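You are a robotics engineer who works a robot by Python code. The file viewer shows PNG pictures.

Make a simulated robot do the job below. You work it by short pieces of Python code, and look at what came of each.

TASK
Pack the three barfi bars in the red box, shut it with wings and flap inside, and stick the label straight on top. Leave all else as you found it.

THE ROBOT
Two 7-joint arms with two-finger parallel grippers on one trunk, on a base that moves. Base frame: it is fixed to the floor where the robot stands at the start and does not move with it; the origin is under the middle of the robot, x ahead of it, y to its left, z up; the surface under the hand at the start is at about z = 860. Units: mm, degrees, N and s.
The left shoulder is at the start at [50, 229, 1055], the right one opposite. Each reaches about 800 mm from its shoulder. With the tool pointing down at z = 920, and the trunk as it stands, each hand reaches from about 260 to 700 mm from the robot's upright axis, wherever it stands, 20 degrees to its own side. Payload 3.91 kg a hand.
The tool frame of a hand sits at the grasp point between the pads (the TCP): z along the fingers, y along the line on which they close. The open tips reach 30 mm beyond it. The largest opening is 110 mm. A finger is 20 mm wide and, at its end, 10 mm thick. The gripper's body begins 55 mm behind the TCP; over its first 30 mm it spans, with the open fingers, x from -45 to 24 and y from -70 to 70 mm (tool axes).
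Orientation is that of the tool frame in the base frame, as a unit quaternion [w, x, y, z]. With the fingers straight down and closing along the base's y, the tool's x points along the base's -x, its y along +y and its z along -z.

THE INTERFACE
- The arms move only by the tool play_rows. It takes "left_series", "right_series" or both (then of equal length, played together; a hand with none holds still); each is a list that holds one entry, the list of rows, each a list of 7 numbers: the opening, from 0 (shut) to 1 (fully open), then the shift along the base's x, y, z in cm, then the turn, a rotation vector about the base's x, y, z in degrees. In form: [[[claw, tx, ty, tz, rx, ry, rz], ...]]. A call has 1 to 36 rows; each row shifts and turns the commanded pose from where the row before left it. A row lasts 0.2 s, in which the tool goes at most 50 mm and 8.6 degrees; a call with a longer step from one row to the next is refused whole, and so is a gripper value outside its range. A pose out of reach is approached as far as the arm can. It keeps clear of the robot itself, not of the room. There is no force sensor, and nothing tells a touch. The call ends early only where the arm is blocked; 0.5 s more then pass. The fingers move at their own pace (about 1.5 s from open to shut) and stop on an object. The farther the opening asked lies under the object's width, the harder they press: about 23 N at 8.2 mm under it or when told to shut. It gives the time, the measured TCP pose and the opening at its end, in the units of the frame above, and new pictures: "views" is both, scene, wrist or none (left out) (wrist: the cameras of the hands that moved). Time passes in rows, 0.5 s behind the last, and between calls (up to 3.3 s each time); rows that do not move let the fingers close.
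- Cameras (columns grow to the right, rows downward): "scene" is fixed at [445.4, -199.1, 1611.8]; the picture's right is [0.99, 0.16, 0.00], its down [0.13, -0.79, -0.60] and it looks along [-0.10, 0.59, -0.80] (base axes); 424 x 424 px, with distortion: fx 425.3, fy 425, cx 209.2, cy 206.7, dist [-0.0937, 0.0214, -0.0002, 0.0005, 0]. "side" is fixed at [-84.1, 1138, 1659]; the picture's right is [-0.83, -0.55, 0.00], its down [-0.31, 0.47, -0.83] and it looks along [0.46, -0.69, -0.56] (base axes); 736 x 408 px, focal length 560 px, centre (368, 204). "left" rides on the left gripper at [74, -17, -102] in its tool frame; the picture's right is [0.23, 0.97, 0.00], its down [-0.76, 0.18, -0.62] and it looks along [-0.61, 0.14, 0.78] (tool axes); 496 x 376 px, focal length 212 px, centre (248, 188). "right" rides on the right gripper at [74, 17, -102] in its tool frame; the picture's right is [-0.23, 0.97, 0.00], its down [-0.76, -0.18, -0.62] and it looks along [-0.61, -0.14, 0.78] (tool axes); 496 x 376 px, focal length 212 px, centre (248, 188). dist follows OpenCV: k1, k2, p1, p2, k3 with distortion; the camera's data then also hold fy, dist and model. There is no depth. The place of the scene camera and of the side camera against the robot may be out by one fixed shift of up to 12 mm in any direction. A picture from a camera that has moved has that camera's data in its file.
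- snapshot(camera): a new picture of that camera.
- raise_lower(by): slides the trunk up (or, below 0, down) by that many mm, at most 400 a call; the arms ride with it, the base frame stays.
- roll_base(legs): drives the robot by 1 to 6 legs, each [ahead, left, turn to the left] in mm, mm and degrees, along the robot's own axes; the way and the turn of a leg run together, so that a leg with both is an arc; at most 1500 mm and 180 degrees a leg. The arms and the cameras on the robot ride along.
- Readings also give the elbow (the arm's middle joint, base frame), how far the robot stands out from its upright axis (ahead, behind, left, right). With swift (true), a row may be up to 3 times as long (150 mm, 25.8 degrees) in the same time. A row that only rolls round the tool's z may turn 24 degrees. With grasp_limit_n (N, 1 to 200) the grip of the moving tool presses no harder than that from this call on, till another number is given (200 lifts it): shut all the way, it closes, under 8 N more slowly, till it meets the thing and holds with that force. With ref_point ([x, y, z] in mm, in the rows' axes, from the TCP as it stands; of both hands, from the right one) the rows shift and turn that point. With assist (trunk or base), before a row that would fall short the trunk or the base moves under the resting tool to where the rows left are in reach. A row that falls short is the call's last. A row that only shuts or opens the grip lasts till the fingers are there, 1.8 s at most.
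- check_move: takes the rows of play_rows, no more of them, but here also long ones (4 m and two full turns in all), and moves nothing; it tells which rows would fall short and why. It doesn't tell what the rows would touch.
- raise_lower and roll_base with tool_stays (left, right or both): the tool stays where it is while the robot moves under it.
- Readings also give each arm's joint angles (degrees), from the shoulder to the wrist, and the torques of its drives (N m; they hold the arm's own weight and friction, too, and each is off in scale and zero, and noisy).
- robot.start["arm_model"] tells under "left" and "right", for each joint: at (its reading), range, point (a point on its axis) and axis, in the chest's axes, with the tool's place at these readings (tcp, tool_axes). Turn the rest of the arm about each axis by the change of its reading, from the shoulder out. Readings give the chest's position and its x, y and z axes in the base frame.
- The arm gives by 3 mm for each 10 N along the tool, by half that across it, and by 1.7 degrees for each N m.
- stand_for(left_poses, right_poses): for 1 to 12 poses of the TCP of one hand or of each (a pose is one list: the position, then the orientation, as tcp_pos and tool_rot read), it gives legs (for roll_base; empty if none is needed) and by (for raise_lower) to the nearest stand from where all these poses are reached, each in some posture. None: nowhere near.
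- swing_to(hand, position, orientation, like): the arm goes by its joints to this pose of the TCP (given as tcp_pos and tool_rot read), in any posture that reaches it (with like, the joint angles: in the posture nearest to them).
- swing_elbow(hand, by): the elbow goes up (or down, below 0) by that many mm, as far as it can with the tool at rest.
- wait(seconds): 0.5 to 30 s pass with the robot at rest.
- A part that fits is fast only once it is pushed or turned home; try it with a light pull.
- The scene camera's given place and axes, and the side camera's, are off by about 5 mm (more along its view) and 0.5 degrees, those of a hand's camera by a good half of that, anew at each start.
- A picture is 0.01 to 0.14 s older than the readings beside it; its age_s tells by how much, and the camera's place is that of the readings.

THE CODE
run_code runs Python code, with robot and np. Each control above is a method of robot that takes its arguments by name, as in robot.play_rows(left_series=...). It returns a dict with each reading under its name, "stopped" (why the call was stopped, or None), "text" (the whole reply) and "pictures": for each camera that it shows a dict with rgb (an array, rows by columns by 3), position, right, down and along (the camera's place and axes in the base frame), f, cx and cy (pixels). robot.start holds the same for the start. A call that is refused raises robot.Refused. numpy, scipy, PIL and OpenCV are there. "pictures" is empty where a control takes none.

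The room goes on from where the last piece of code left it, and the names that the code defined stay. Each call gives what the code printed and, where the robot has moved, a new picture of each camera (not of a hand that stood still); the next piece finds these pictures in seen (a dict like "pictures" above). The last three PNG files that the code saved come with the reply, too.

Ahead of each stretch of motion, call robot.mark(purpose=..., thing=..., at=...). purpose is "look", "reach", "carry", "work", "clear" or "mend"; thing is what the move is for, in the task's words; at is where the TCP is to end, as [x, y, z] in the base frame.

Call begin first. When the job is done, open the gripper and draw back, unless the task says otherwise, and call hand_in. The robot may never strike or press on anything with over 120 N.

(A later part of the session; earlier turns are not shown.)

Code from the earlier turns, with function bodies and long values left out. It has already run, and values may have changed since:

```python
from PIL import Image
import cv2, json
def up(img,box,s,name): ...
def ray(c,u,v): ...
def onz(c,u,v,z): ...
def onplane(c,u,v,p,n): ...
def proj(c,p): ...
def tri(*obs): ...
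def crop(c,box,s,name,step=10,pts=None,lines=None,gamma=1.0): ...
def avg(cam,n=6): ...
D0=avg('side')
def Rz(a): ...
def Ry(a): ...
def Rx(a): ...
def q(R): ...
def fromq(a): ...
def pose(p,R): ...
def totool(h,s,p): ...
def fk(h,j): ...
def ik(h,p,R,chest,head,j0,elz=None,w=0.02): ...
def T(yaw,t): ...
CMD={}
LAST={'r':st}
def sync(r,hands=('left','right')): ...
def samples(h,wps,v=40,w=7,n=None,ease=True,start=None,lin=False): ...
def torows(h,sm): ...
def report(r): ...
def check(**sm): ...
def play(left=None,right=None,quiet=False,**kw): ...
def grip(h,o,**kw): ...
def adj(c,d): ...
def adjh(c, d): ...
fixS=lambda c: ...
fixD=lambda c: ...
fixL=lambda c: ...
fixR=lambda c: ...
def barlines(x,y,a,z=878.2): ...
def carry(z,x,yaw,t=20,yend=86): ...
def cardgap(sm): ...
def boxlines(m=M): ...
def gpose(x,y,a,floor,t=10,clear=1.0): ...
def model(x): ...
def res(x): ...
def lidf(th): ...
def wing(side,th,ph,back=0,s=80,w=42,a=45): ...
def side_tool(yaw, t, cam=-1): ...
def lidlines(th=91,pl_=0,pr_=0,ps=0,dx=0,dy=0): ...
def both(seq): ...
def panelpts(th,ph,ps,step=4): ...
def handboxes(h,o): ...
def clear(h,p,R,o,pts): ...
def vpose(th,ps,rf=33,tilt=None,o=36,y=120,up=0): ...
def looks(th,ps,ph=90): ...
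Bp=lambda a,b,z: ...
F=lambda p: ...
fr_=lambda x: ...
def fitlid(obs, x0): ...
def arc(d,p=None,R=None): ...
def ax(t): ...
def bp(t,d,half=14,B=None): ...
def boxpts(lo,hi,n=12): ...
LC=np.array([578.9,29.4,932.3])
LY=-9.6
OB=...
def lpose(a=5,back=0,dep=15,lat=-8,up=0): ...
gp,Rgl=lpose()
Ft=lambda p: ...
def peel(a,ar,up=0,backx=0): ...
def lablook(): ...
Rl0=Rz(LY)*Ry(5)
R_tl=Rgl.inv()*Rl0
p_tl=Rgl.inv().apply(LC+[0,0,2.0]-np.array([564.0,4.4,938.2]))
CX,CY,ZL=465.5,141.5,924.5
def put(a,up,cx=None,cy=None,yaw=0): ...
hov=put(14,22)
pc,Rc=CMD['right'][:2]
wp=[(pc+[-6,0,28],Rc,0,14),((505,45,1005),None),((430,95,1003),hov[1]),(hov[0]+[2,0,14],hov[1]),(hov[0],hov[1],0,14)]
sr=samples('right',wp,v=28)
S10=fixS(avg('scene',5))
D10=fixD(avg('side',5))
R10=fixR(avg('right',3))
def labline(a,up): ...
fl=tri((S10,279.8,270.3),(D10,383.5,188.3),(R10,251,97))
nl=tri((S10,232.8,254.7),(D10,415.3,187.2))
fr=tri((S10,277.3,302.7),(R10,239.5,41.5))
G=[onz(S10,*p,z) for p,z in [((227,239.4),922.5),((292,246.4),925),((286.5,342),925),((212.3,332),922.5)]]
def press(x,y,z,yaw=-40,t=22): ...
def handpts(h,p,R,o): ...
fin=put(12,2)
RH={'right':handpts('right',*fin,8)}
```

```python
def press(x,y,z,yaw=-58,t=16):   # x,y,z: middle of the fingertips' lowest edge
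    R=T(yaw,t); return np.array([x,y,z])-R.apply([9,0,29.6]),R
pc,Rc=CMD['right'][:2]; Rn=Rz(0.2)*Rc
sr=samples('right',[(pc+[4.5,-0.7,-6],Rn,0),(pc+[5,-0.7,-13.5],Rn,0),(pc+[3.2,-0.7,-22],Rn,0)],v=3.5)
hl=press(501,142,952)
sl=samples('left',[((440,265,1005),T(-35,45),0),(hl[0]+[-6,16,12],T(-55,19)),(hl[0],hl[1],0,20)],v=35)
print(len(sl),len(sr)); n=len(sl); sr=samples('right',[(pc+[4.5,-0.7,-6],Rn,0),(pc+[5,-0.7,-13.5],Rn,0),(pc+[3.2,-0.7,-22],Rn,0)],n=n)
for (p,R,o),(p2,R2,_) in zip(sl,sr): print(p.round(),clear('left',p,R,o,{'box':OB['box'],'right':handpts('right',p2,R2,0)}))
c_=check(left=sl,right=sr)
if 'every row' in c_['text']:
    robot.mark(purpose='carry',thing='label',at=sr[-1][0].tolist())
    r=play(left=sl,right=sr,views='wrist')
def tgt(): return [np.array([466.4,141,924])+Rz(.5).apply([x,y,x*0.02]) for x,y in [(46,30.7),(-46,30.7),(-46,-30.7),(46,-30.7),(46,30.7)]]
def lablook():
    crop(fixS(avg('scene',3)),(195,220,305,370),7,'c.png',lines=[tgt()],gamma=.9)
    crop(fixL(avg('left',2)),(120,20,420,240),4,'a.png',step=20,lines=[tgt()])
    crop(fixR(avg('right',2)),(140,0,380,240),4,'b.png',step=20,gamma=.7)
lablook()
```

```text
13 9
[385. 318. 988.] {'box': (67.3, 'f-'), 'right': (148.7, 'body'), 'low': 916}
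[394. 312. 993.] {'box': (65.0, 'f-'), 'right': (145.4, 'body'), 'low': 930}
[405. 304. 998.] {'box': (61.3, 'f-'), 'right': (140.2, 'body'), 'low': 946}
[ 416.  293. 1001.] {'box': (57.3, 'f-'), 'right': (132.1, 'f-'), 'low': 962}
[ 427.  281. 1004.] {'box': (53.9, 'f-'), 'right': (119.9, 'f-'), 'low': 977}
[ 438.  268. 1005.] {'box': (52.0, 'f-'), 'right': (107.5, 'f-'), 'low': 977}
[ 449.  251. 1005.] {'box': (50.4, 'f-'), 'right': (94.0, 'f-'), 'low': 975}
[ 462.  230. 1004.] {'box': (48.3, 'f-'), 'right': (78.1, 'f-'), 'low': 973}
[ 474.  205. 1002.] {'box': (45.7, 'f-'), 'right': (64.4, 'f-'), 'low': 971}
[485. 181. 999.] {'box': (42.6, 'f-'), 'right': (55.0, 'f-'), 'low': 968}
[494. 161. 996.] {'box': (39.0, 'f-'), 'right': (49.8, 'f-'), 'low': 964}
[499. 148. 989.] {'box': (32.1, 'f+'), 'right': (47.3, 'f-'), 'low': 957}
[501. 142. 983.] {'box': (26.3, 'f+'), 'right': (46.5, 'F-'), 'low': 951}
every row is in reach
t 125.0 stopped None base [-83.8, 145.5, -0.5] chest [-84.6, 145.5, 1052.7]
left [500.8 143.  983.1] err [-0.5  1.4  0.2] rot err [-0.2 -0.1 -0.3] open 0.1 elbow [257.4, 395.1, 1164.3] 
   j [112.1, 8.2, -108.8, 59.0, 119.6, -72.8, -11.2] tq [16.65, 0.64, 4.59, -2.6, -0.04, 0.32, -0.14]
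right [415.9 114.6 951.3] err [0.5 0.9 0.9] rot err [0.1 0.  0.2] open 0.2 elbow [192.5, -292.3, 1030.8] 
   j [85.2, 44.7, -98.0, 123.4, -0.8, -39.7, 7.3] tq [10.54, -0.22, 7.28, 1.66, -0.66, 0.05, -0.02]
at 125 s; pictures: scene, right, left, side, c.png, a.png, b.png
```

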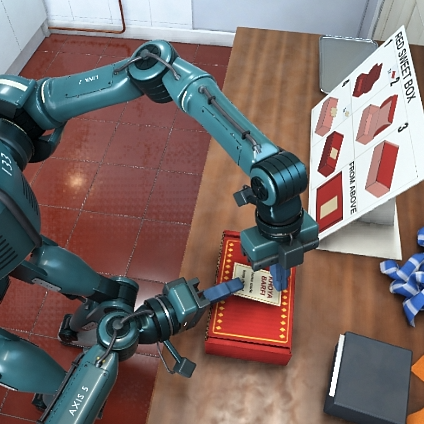

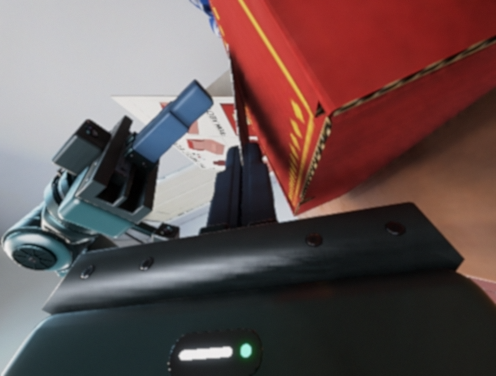

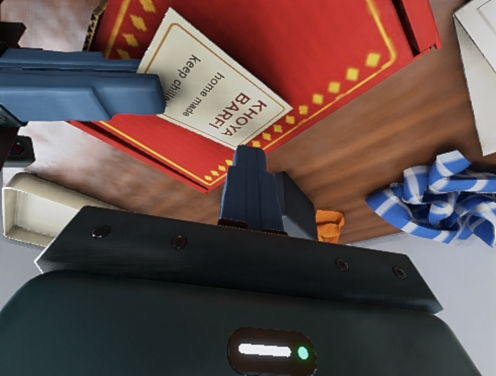

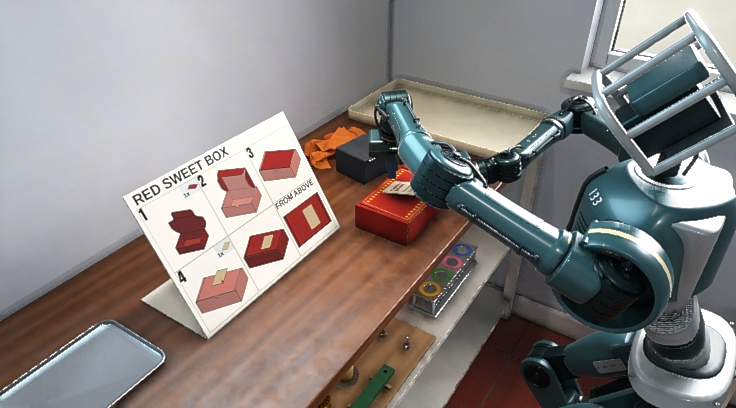

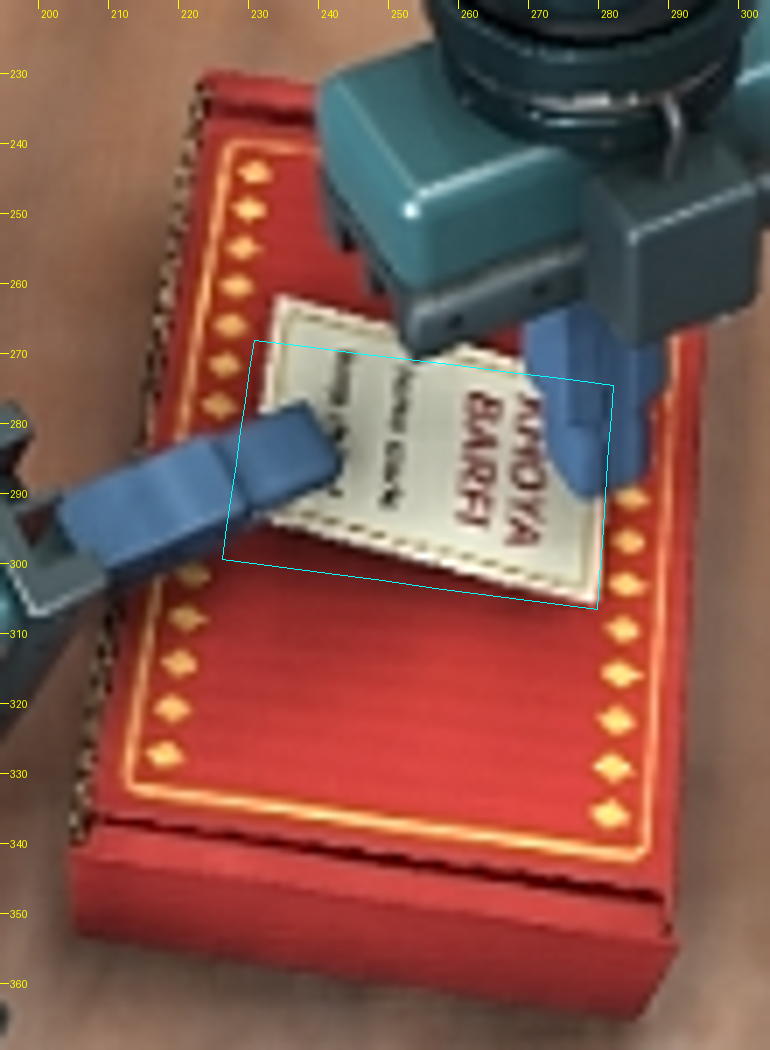

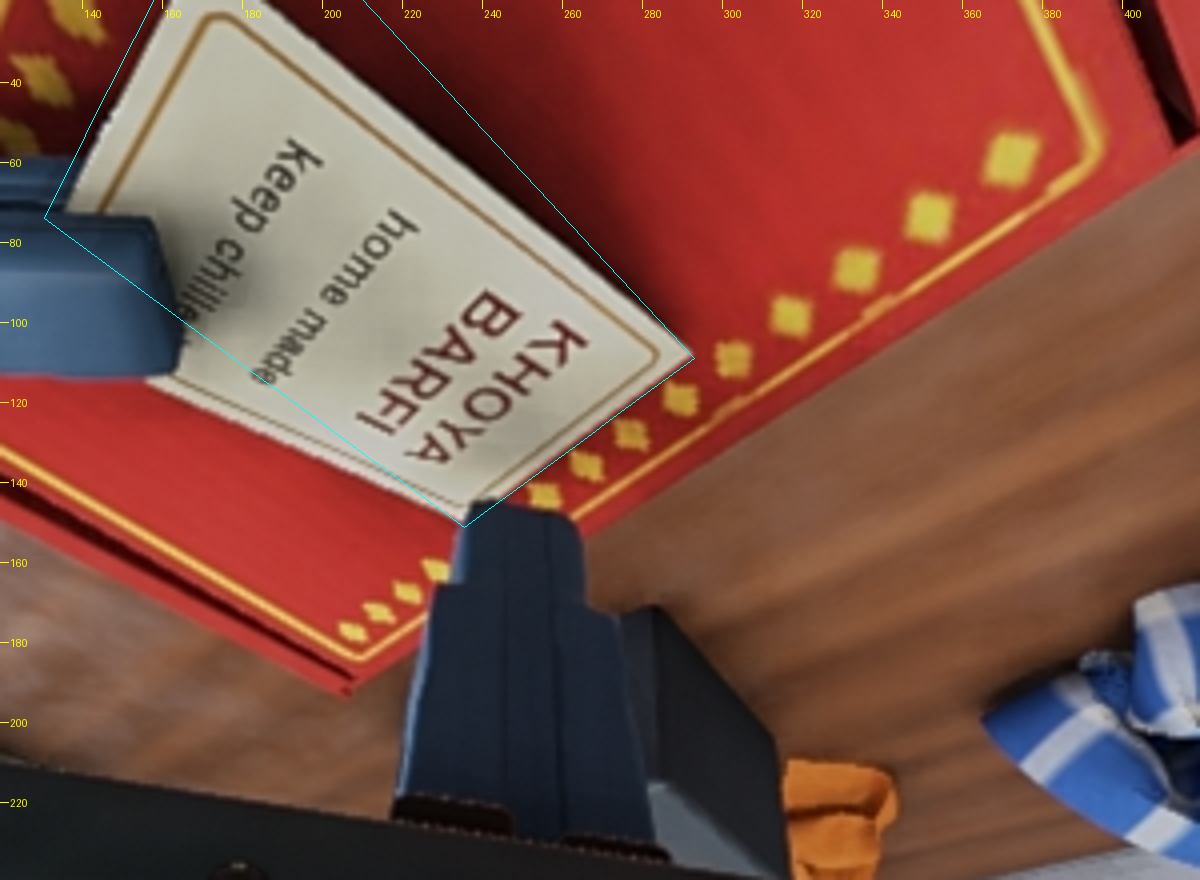

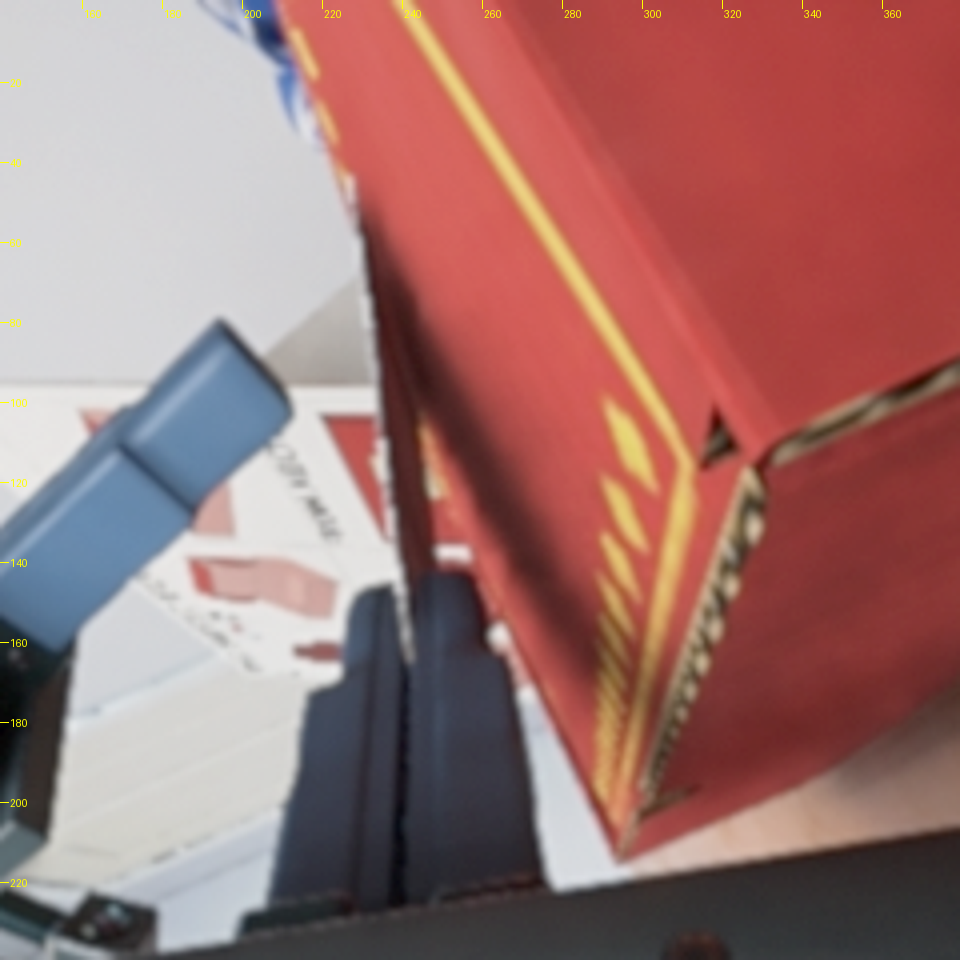

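```python
pp=press(502,140.5,923.0)
robot.mark(purpose='work',thing='label',at=pp[0].tolist())
r=play(left=samples('left',[(pp[0]+[0,0,8],pp[1],0,12),(pp[0],pp[1],0,4)]),views='wrist')
lablook()
```

```text
t 126.2 stopped None base [-83.7, 145.5, -0.5] chest [-85.5, 145.3, 1052.0]
left [503.7 141.  958.6] err [1.4 0.9 4.7] rot err [-0.2 -0.3 -0.2] open 0.1 elbow [260.9, 394.6, 1152.4] 
   j [110.6, 8.1, -111.0, 60.3, 119.6, -69.4, -10.9] tq [13.83, 0.57, 3.01, -2.2, -0.24, 0.29, -0.13]
right [416.2 114.4 949.9] err [ 0.8  0.7 -0.5] rot err [0.2 0.2 0.3] open 0.2 elbow [195.5, -291.1, 1028.7] 
   j [85.4, 44.6, -98.0, 123.3, -0.6, -39.7, 7.2] tq [10.65, -1.38, 7.23, 2.72, -0.85, 0.26, 0.01]
at 126 s; pictures: scene, left, side, c.png, a.png, b.png
```

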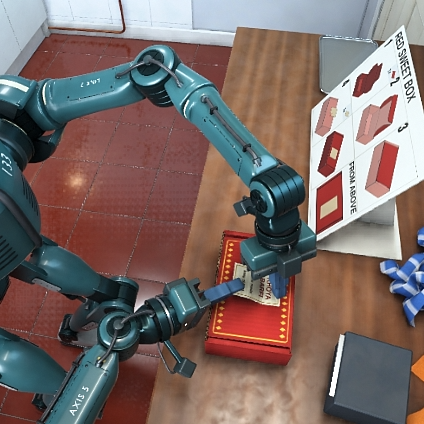

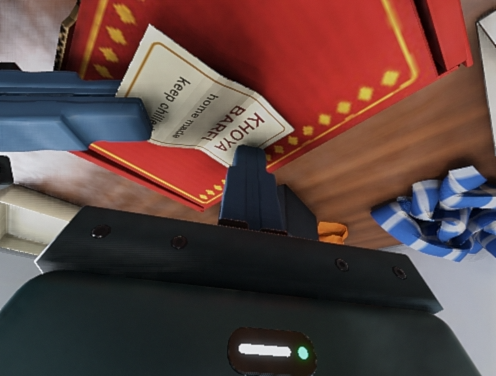

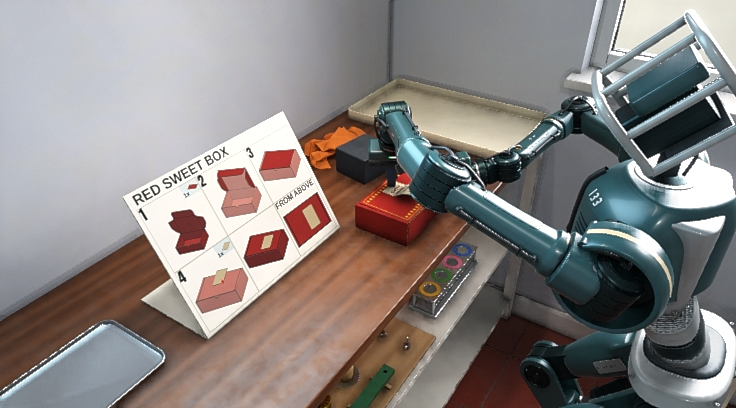

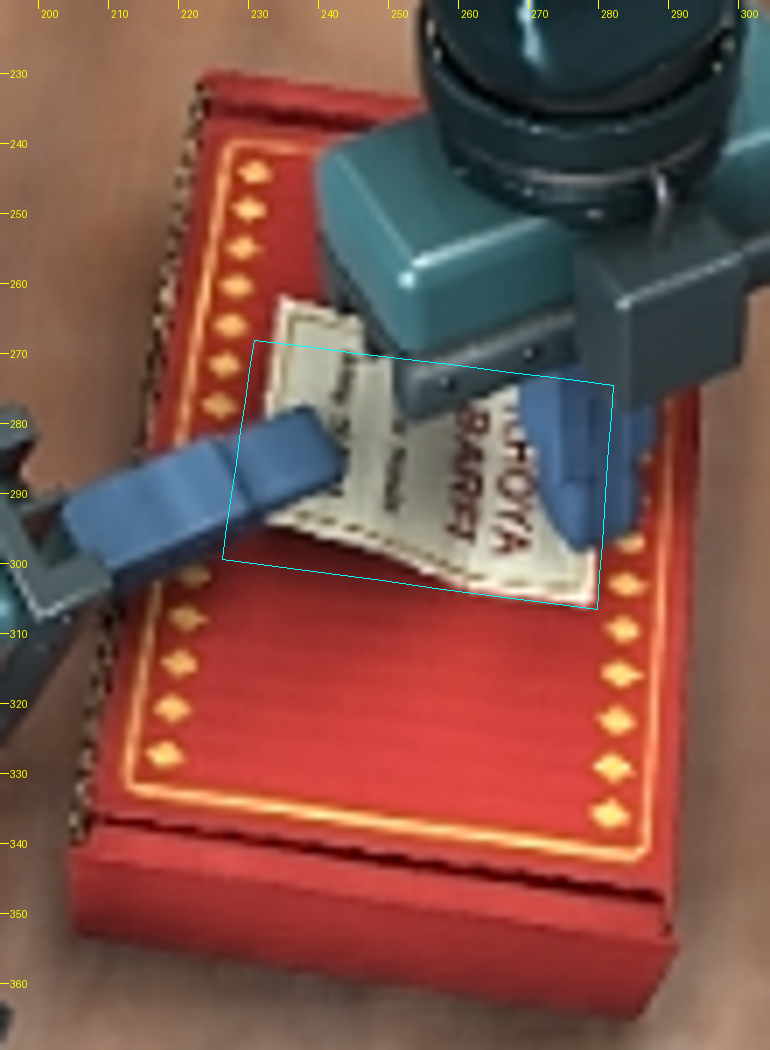

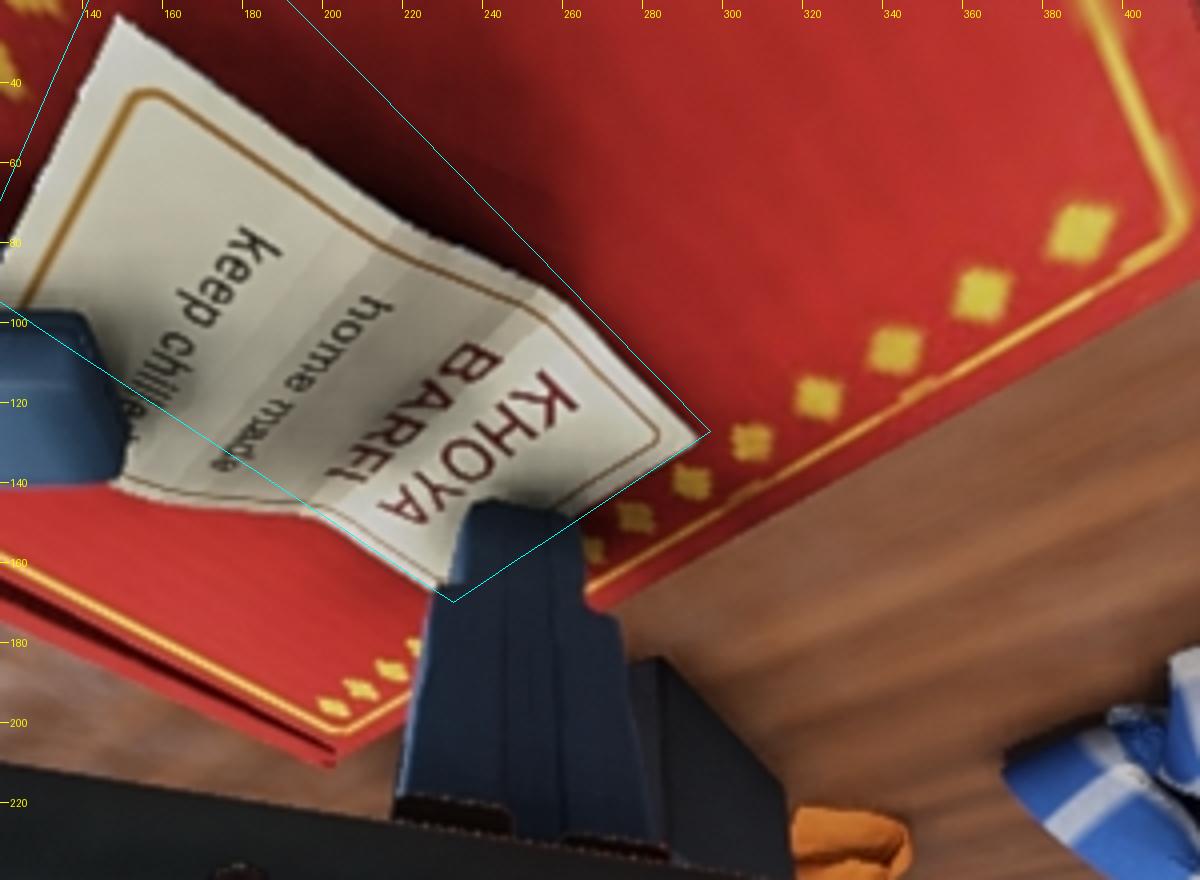

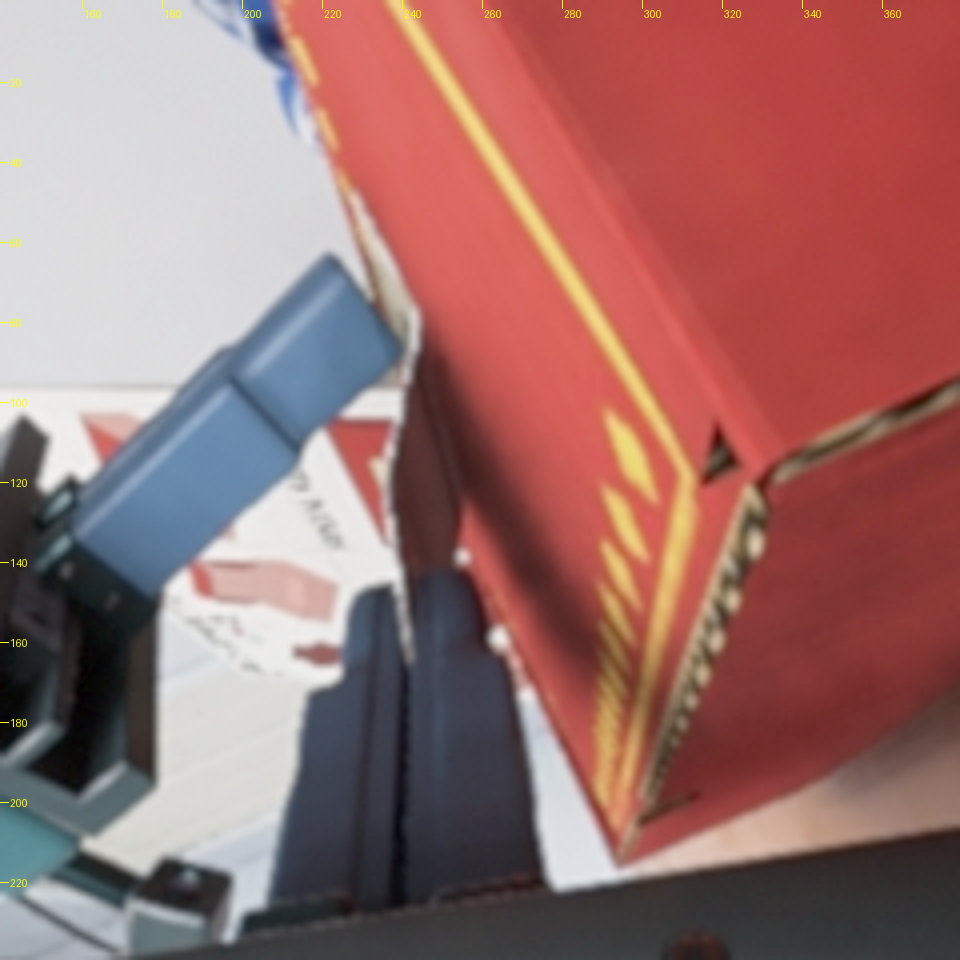

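```python
pc,Rc=CMD['right'][:2]
robot.mark(purpose='clear',thing='label',at=(pc+[-42,-16,8]).tolist())
sr=[(pc+[0,0,0.0],Rc,8)]+samples('right',[(pc+[-22,-5,3],Rc,8,7),(pc+[-42,-16,8],Rc,8,14)],start=(pc,Rc,8))
r=play(right=sr,views='wrist')
lablook()
```

```text
t 128.6 stopped None base [-83.8, 145.5, -0.5] chest [-85.7, 145.3, 1052.1]
left [503.5 140.9 958.3] err [1.2 0.8 4.4] rot err [-0.2 -0.3 -0.1] open 0.1 elbow [260.9, 394.6, 1152.4] 
   j [110.6, 8.1, -111.0, 60.3, 119.6, -69.4, -10.9] tq [13.93, 0.44, 2.64, -2.27, -0.21, 0.23, -0.17]
right [373.1  98.6 959. ] err [-0.3  0.9  0.6] rot err [0.2 0.1 0.2] open 8.9 elbow [175.3, -311.2, 1036.3] 
   j [86.8, 50.0, -99.4, 133.3, -1.0, -44.3, 7.7] tq [9.0, -0.76, 6.13, 1.78, -0.72, 0.07, -0.02]
at 129 s; pictures: scene, right, side, c.png, a.png, b.png
```

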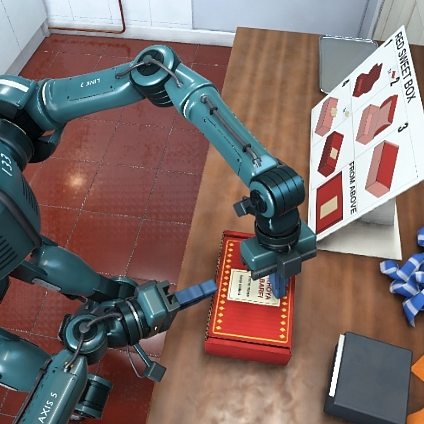

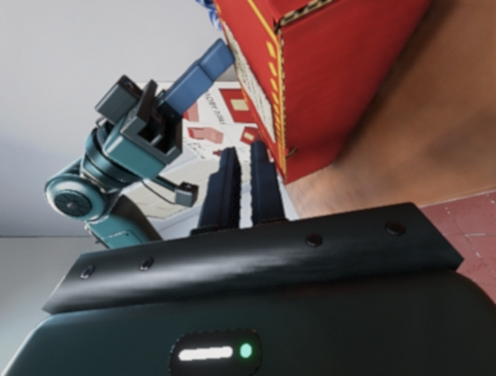

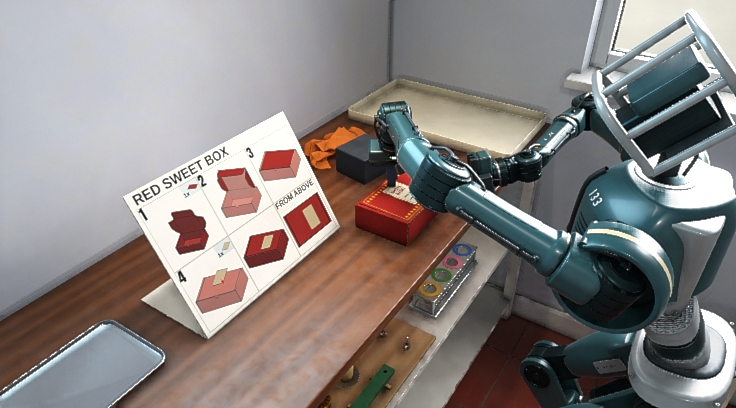

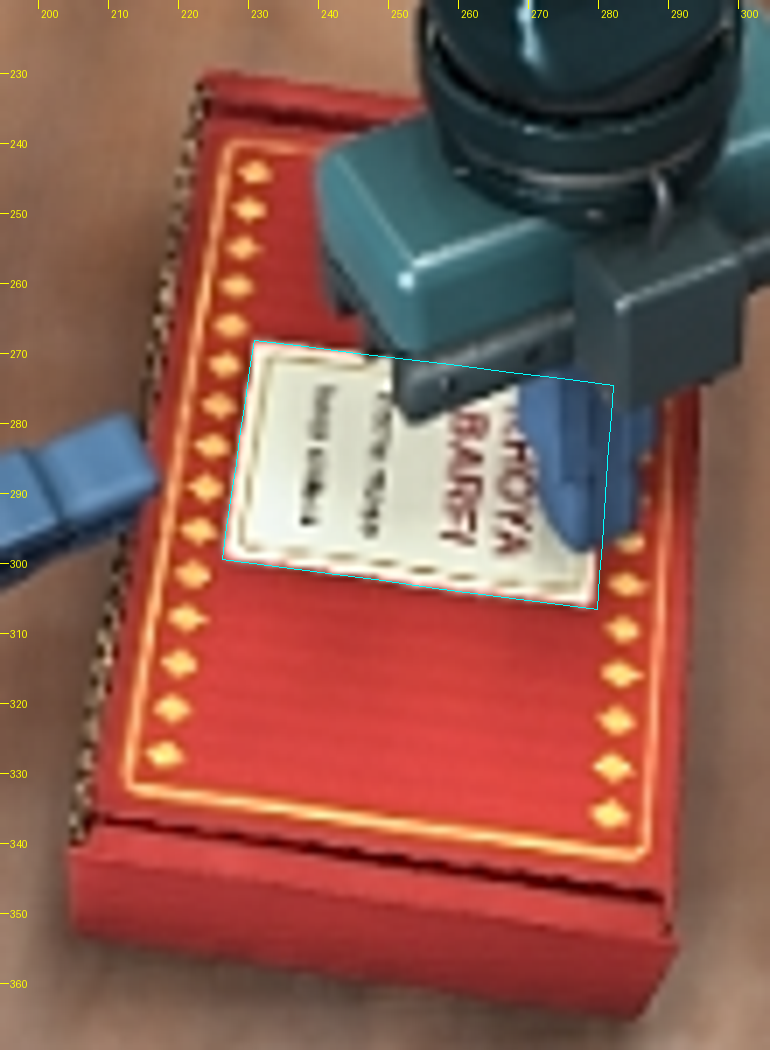

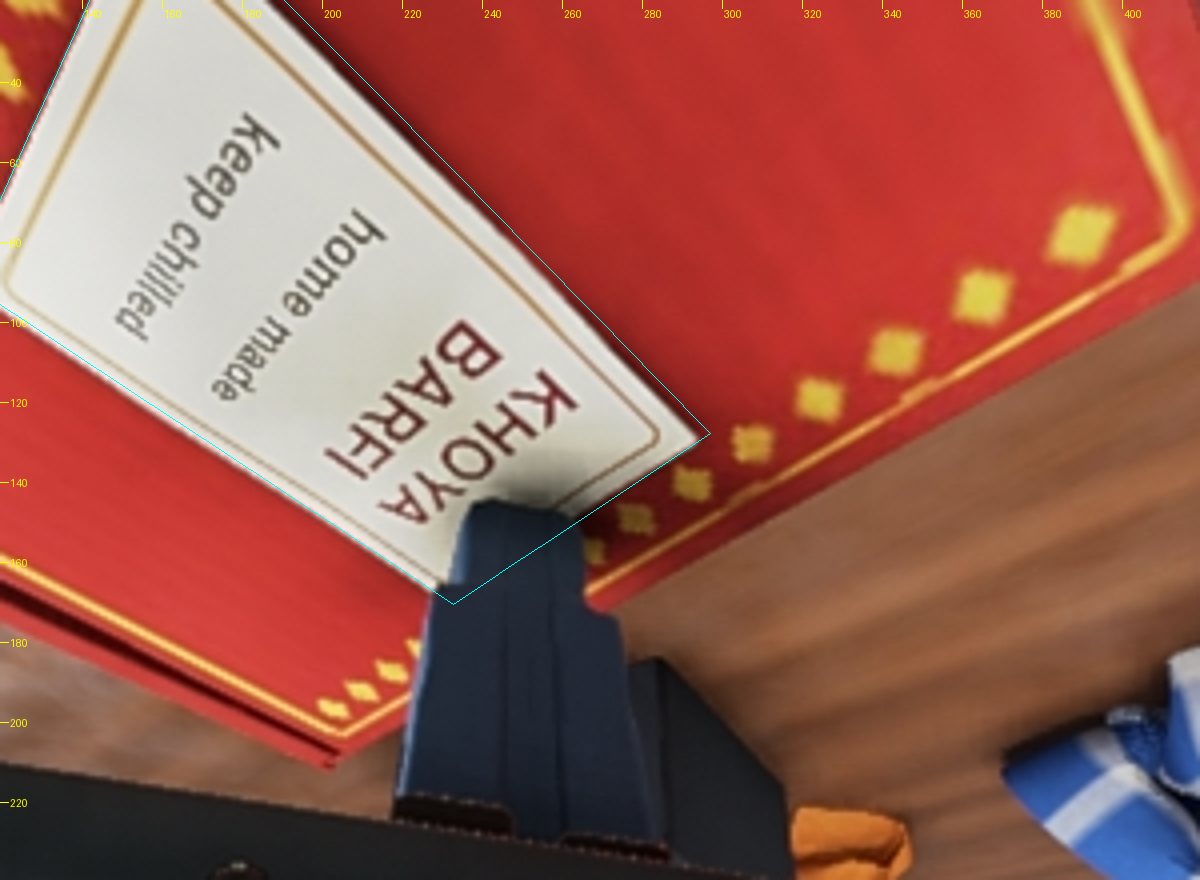

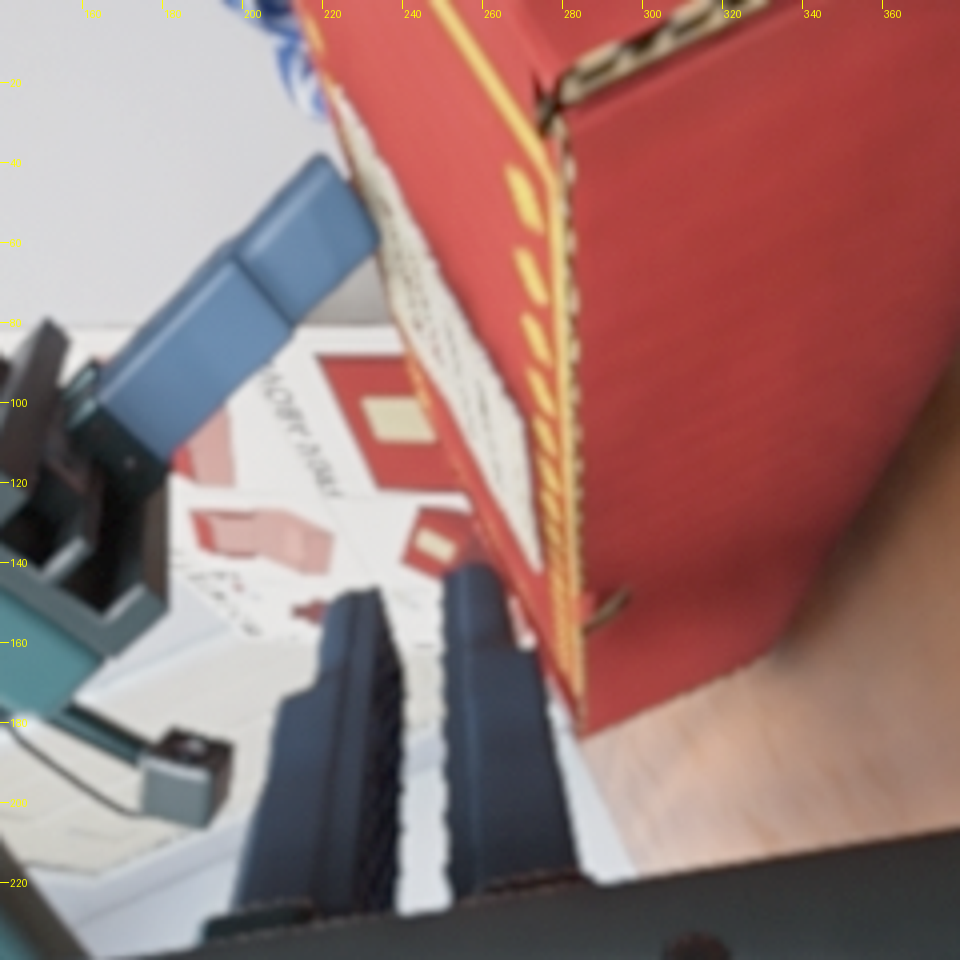

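```python
def P_(x,z): return (*press(x,140.5,z),0)
sl=[P_(501,930),P_(490,934),P_(477,931),P_(476,925),P_(476,922.6),P_(476,922.6),P_(476,922.6),
    P_(476,929),P_(465,933),P_(454,930.5),P_(453,924.5),P_(453,922),P_(453,922),P_(453,922)]
pc,Rc=CMD['right'][:2]
sr=samples('right',[(pc+[-8,-50,8],Rc,110),((375,-70,1000),Rz(-12)*Rc,110)],v=30)
for (p,R,o),(p2,R2,o2) in zip(sl,sr+[sr[-1]]*20): print(clear('right',p2,R2,60,{'box':OB['box'],'left':handpts('left',p,R,0)}),clear('right',p2,R2,110,{'box':OB['box']}))
c_=check(left=sl,right=sr+[sr[-1]]*(len(sl)-len(sr)))
```

```text
{'box': (2.4, 'f+'), 'left': (34.8, 'f-'), 'low': 898} {'box': (7.9, 'f+'), 'low': 889}
{'box': (6.2, 'f+'), 'left': (42.9, 'f-'), 'low': 901} {'box': (11.9, 'f+'), 'low': 892}
{'box': (8.6, 'f+'), 'left': (46.3, 'f-'), 'low': 906} {'box': (13.1, 'f+'), 'low': 897}
{'box': (13.2, 'f+'), 'left': (63.5, 'f-'), 'low': 912} {'box': (15.6, 'f+'), 'low': 903}
{'box': (28.9, 'f+'), 'left': (87.4, 'f-'), 'low': 919} {'box': (28.2, 'f+'), 'low': 910}
{'box': (51.4, 'f+'), 'left': (112.5, 'f-'), 'low': 927} {'box': (48.1, 'f+'), 'low': 917}
{'box': (73.0, 'f+'), 'left': (134.0, 'f-'), 'low': 934} {'box': (67.6, 'f+'), 'low': 925}
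{'box': (84.8, 'f+'), 'left': (145.3, 'f-'), 'low': 938} {'box': (78.5, 'f+'), 'low': 929}
{'box': (84.8, 'f+'), 'left': (144.4, 'f-'), 'low': 938} {'box': (78.5, 'f+'), 'low': 929}
{'box': (84.8, 'f+'), 'left': (144.4, 'f-'), 'low': 938} {'box': (78.5, 'f+'), 'low': 929}
{'box': (84.8, 'f+'), 'left': (144.7, 'f-'), 'low': 938} {'box': (78.5, 'f+'), 'low': 929}
{'box': (84.8, 'f+'), 'left': (144.9, 'f-'), 'low': 938} {'box': (78.5, 'f+'), 'low': 929}
{'box': (84.8, 'f+'), 'left': (144.9, 'f-'), 'low': 938} {'box': (78.5, 'f+'), 'low': 929}
{'box': (84.8, 'f+'), 'left': (144.9, 'f-'), 'low': 938} {'box': (78.5, 'f+'), 'low': 929}
every row is in reach
at 129 s; pictures: scene, side
```

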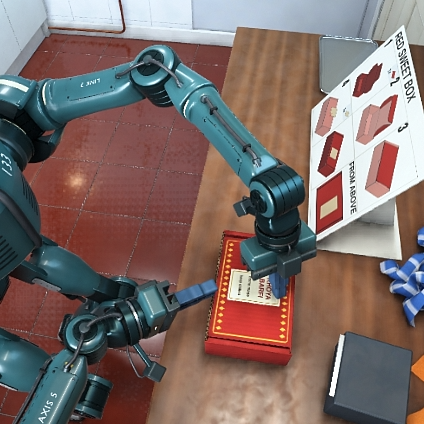

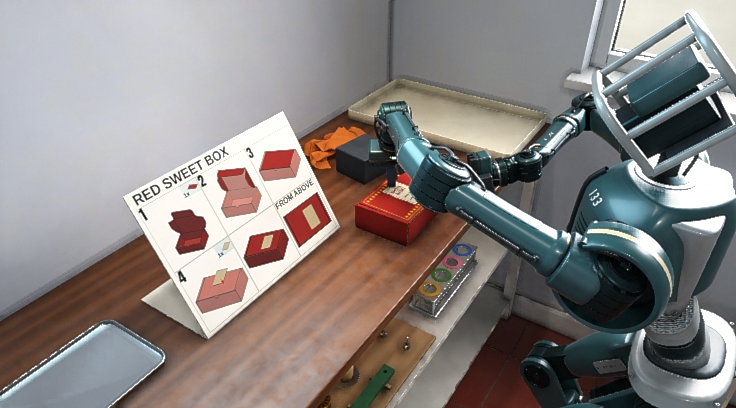

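```python
sl=[P_(502,932),P_(491,936),P_(477,933),P_(476,925.5),P_(476,922.6),P_(476,922.6),P_(476,922.6),
    P_(476,931),P_(465,935),P_(454,932),P_(453,925),P_(453,922),P_(453,922),P_(453,922)]
sr=samples('right',[(pc+[-10,-70,12],Rc,8),((375,-70,1000),Rz(-12)*Rc,110)],v=30)
robot.mark(purpose='work',thing='label',at=sl[-1][0].tolist())
r=play(left=sl,right=sr,views='wrist')
lablook()
```

```text
t 131.5 stopped None base [-83.8, 145.5, -0.5] chest [-86.2, 145.5, 1053.4]
left [453.2 142.  954.8] err [-0.1  1.9  1.9] rot err [-0.1 -0.3 -0.1] open 0.1 elbow [249.6, 425.8, 1174.3] 
   j [114.5, 13.8, -111.7, 77.1, 117.0, -65.2, -1.0] tq [13.59, -1.1, 3.74, -2.4, 0.05, 0.48, -0.11]
right [ 373.5  -69.4 1000.2] err [-1.5  0.6  0.2] rot err [0.1 0.1 0.3] open 109.7 elbow [21.2, -390.5, 1054.3] 
   j [94.6, 82.3, -98.9, 138.3, 14.0, -29.4, -4.3] tq [5.72, -1.48, 5.72, 1.35, -0.52, 0.28, -0.01]
at 132 s; pictures: scene, right, left, side, c.png, a.png, b.png
```

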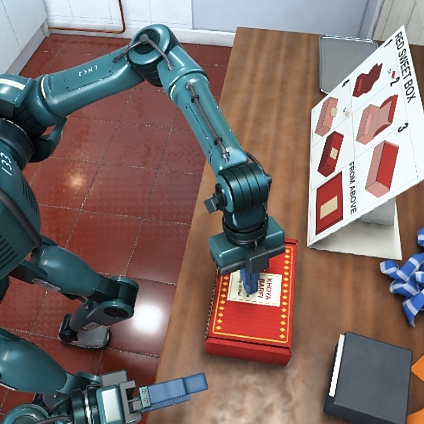

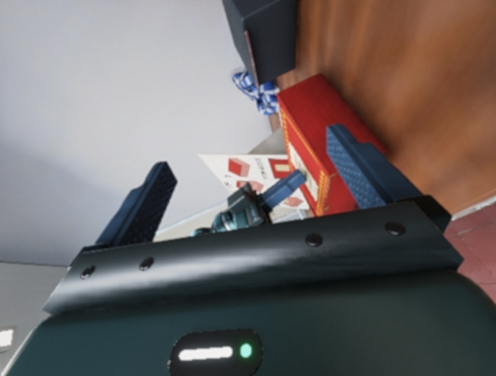

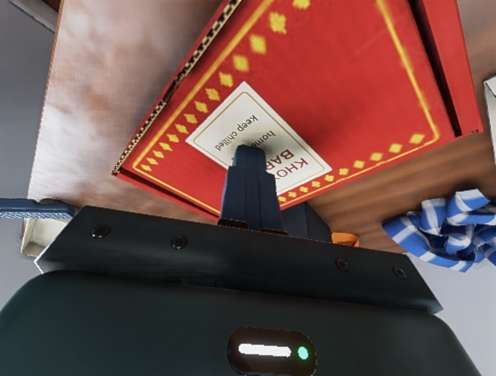

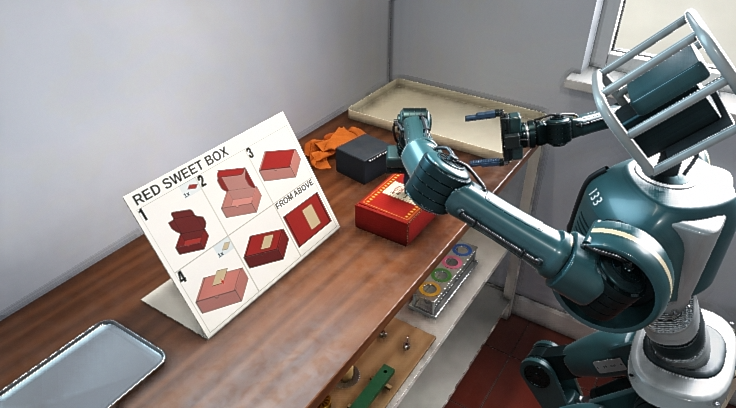

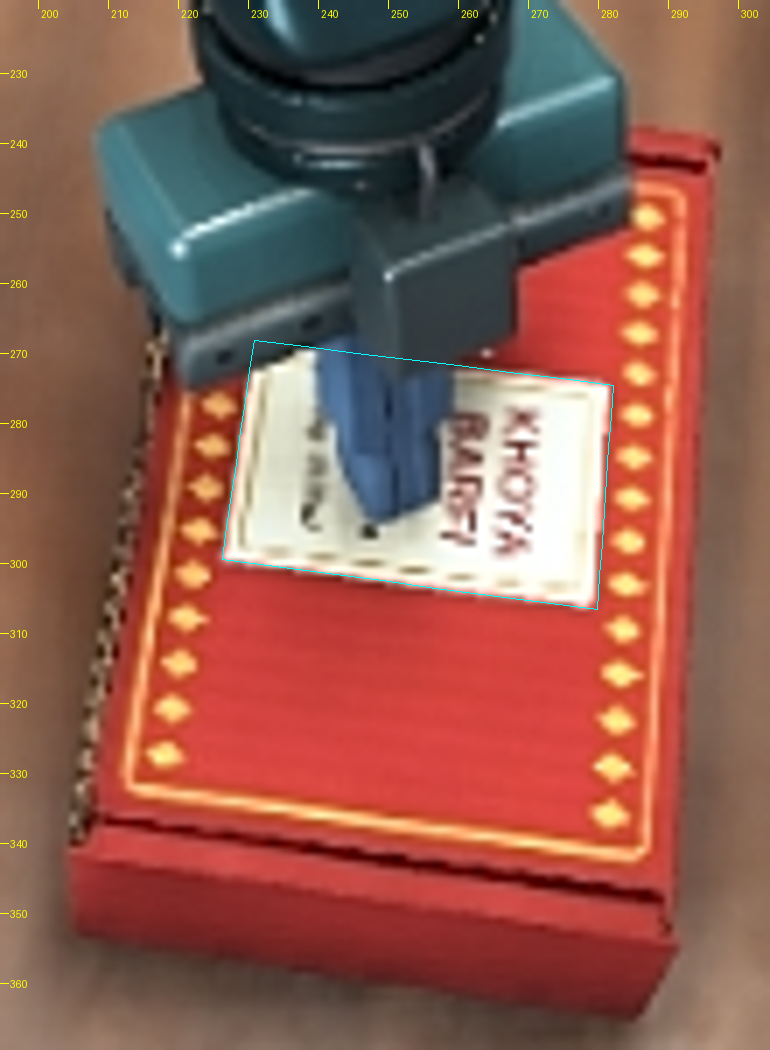

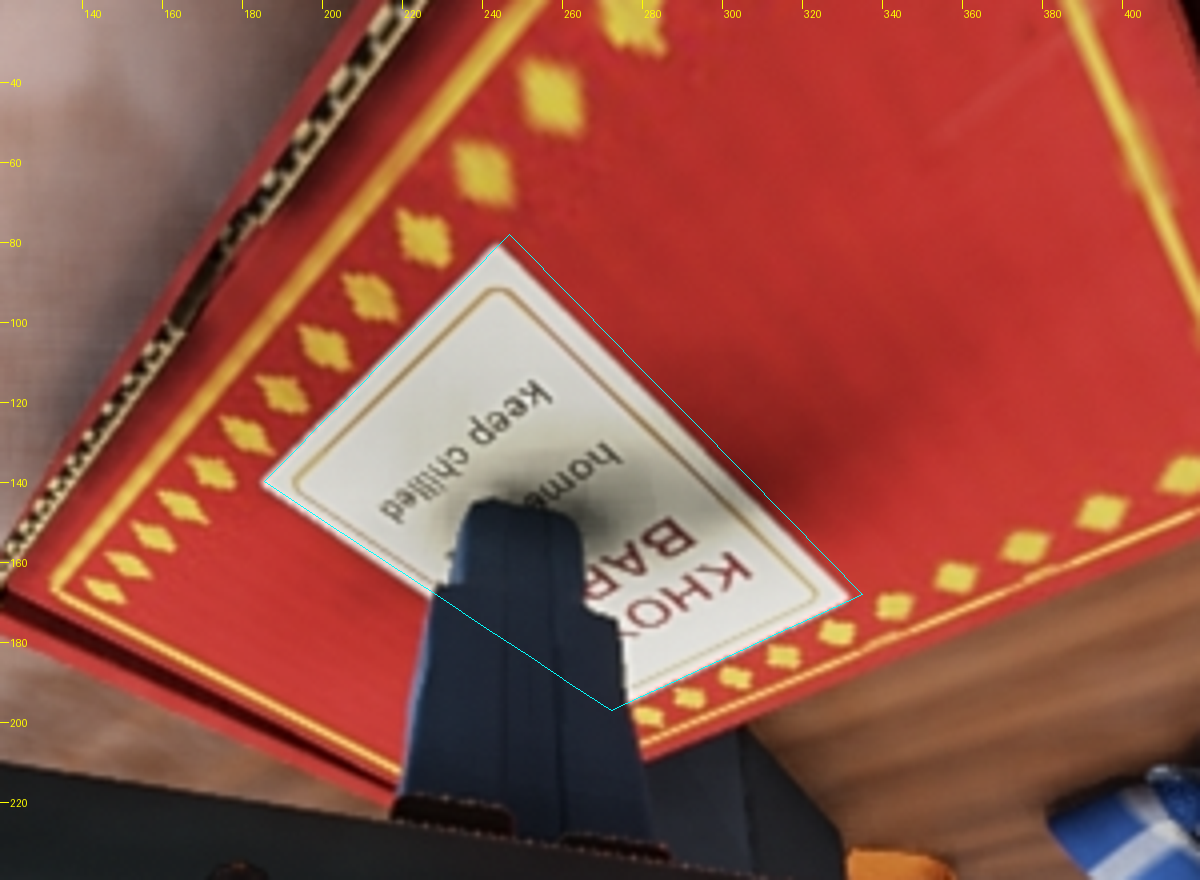

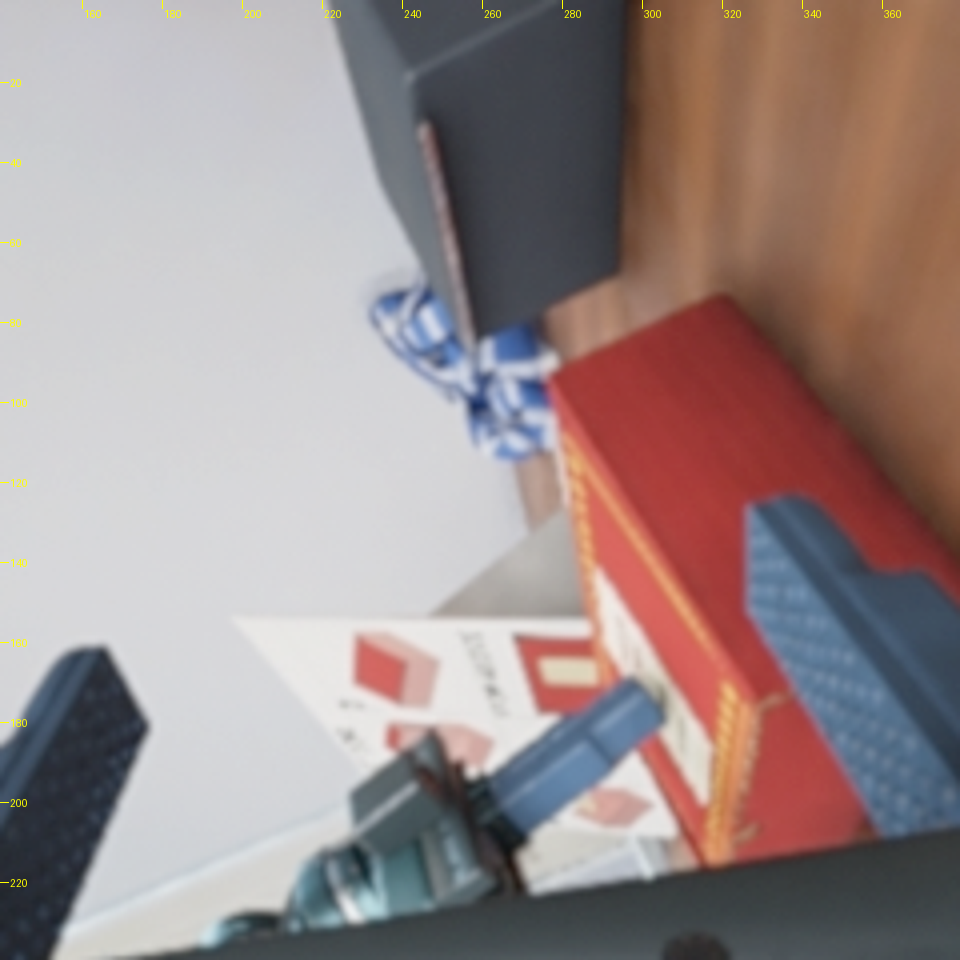

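```python
sl=[P_(453,929),P_(443,933),P_(432,930),P_(431,923),P_(431,919)]
robot.mark(purpose='work',thing='label',at=sl[-1][0].tolist())
r=play(left=sl,views='wrist')
```

```text
t 132.8 stopped None base [-83.8, 145.5, -0.5] chest [-86.4, 145.4, 1053.2]
left [431.8 141.5 955. ] err [0.5 1.4 5.1] rot err [-0.3 -0.4 -0.1] open 0.1 elbow [245.9, 436.1, 1183.1] 
   j [116.6, 15.6, -112.6, 83.5, 116.5, -63.1, 2.9] tq [10.4, -0.69, 2.23, -1.61, -0.11, 0.01, -0.07]
right [ 373.3  -69.6 1000.5] err [-1.7  0.4  0.5] rot err [0.1 0.1 0.3] open 109.7 elbow [21.2, -390.5, 1054.3] 
   j [94.7, 82.3, -98.9, 138.3, 14.1, -29.4, -4.4] tq [5.32, -0.8, 5.56, 1.4, -0.6, 0.32, 0.07]
at 133 s; pictures: scene, left, side
```

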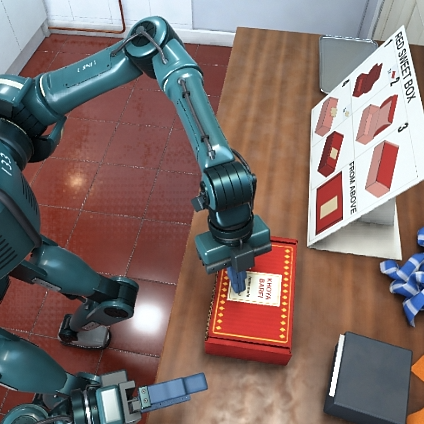

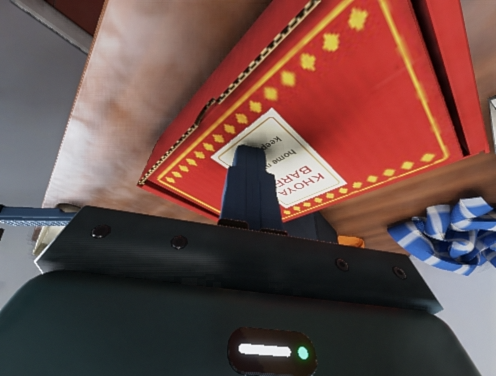

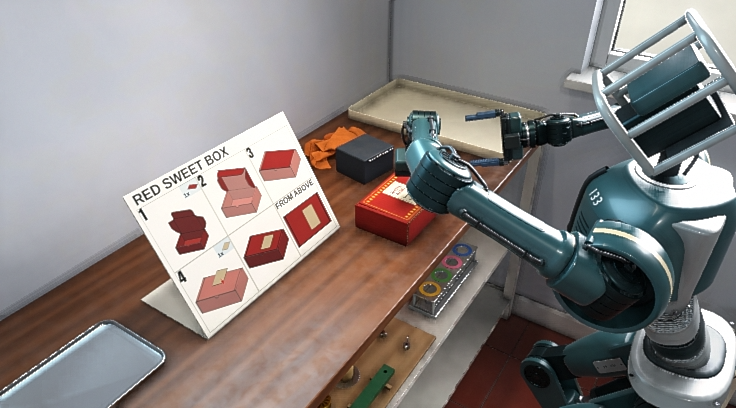

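```python
pc,Rc=CMD['left'][:2]
robot.mark(purpose='clear',thing='red box',at=[400,340,1030])
sl=samples('left',[(pc+[0,0,28],Rc,0,14),((415,230,1018),Rc,110),((400,340,1030),Rc,110)],v=35)
c_=check(left=sl)
if 'every row' in c_['text']: r=play(left=sl,views='wrist')
SF=fixS(avg('scene',5)); DF=fixD(avg('side',5))
crop(SF,(195,220,305,370),7,'c.png',gamma=.9)
crop(DF,(330,125,470,255),8,'a.png',gamma=.9)
d=np.abs(DF['rgb'].astype(int)-D0['rgb']).sum(2); Image.fromarray(np.clip(d*2,0,255).astype(np.uint8)).resize((1472,816)).save('b.png')
# label pose against the gold frame
im=cv2.resize(SF['rgb'][250:320,215:292],None,fx=8,fy=8,interpolation=cv2.INTER_CUBIC)
mk=(im[...,2]>160).astype(np.uint8); cs,_=cv2.findContours(mk,cv2.RETR_EXTERNAL,cv2.CHAIN_APPROX_NONE); cc=max(cs,key=cv2.contourArea)[:,0]
W=np.array([onplane(SF,215+(x+.5)/8-.5,250+(y+.5)/8-.5,[466,141,924],[-0.02,0,1])[:2] for x,y in cc[::3]],'f4'); print(cv2.minAreaRect(W))
```

```text
every row is in reach
t 135.3 stopped None base [-83.8, 145.5, -0.5] chest [-85.7, 145.3, 1053.0]
left [ 400.1  341.3 1028.9] err [ 0.1  1.3 -1.1] rot err [-0.1 -0.  -0.2] open 110.1 elbow [153.2, 585.0, 1181.8] 
   j [127.5, 47.5, -112.0, 96.8, 118.5, -78.2, -12.5] tq [12.27, -3.07, 5.13, -2.88, -0.14, 0.3, -0.16]
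right [ 374.1  -70.7 1000.8] err [-0.9 -0.7  0.8] rot err [0.1 0.1 0.3] open 109.7 elbow [21.2, -390.5, 1054.3] 
   j [94.8, 82.3, -98.9, 138.2, 14.3, -29.4, -4.5] tq [5.61, -1.52, 5.88, 1.17, -0.58, 0.18, 0.0]
((465.963623046875, 140.94444274902344), (91.3189468383789, 61.62940979003906), 0.8677003979682922)
at 135 s; pictures: scene, left, side, c.png, a.png, b.png
```

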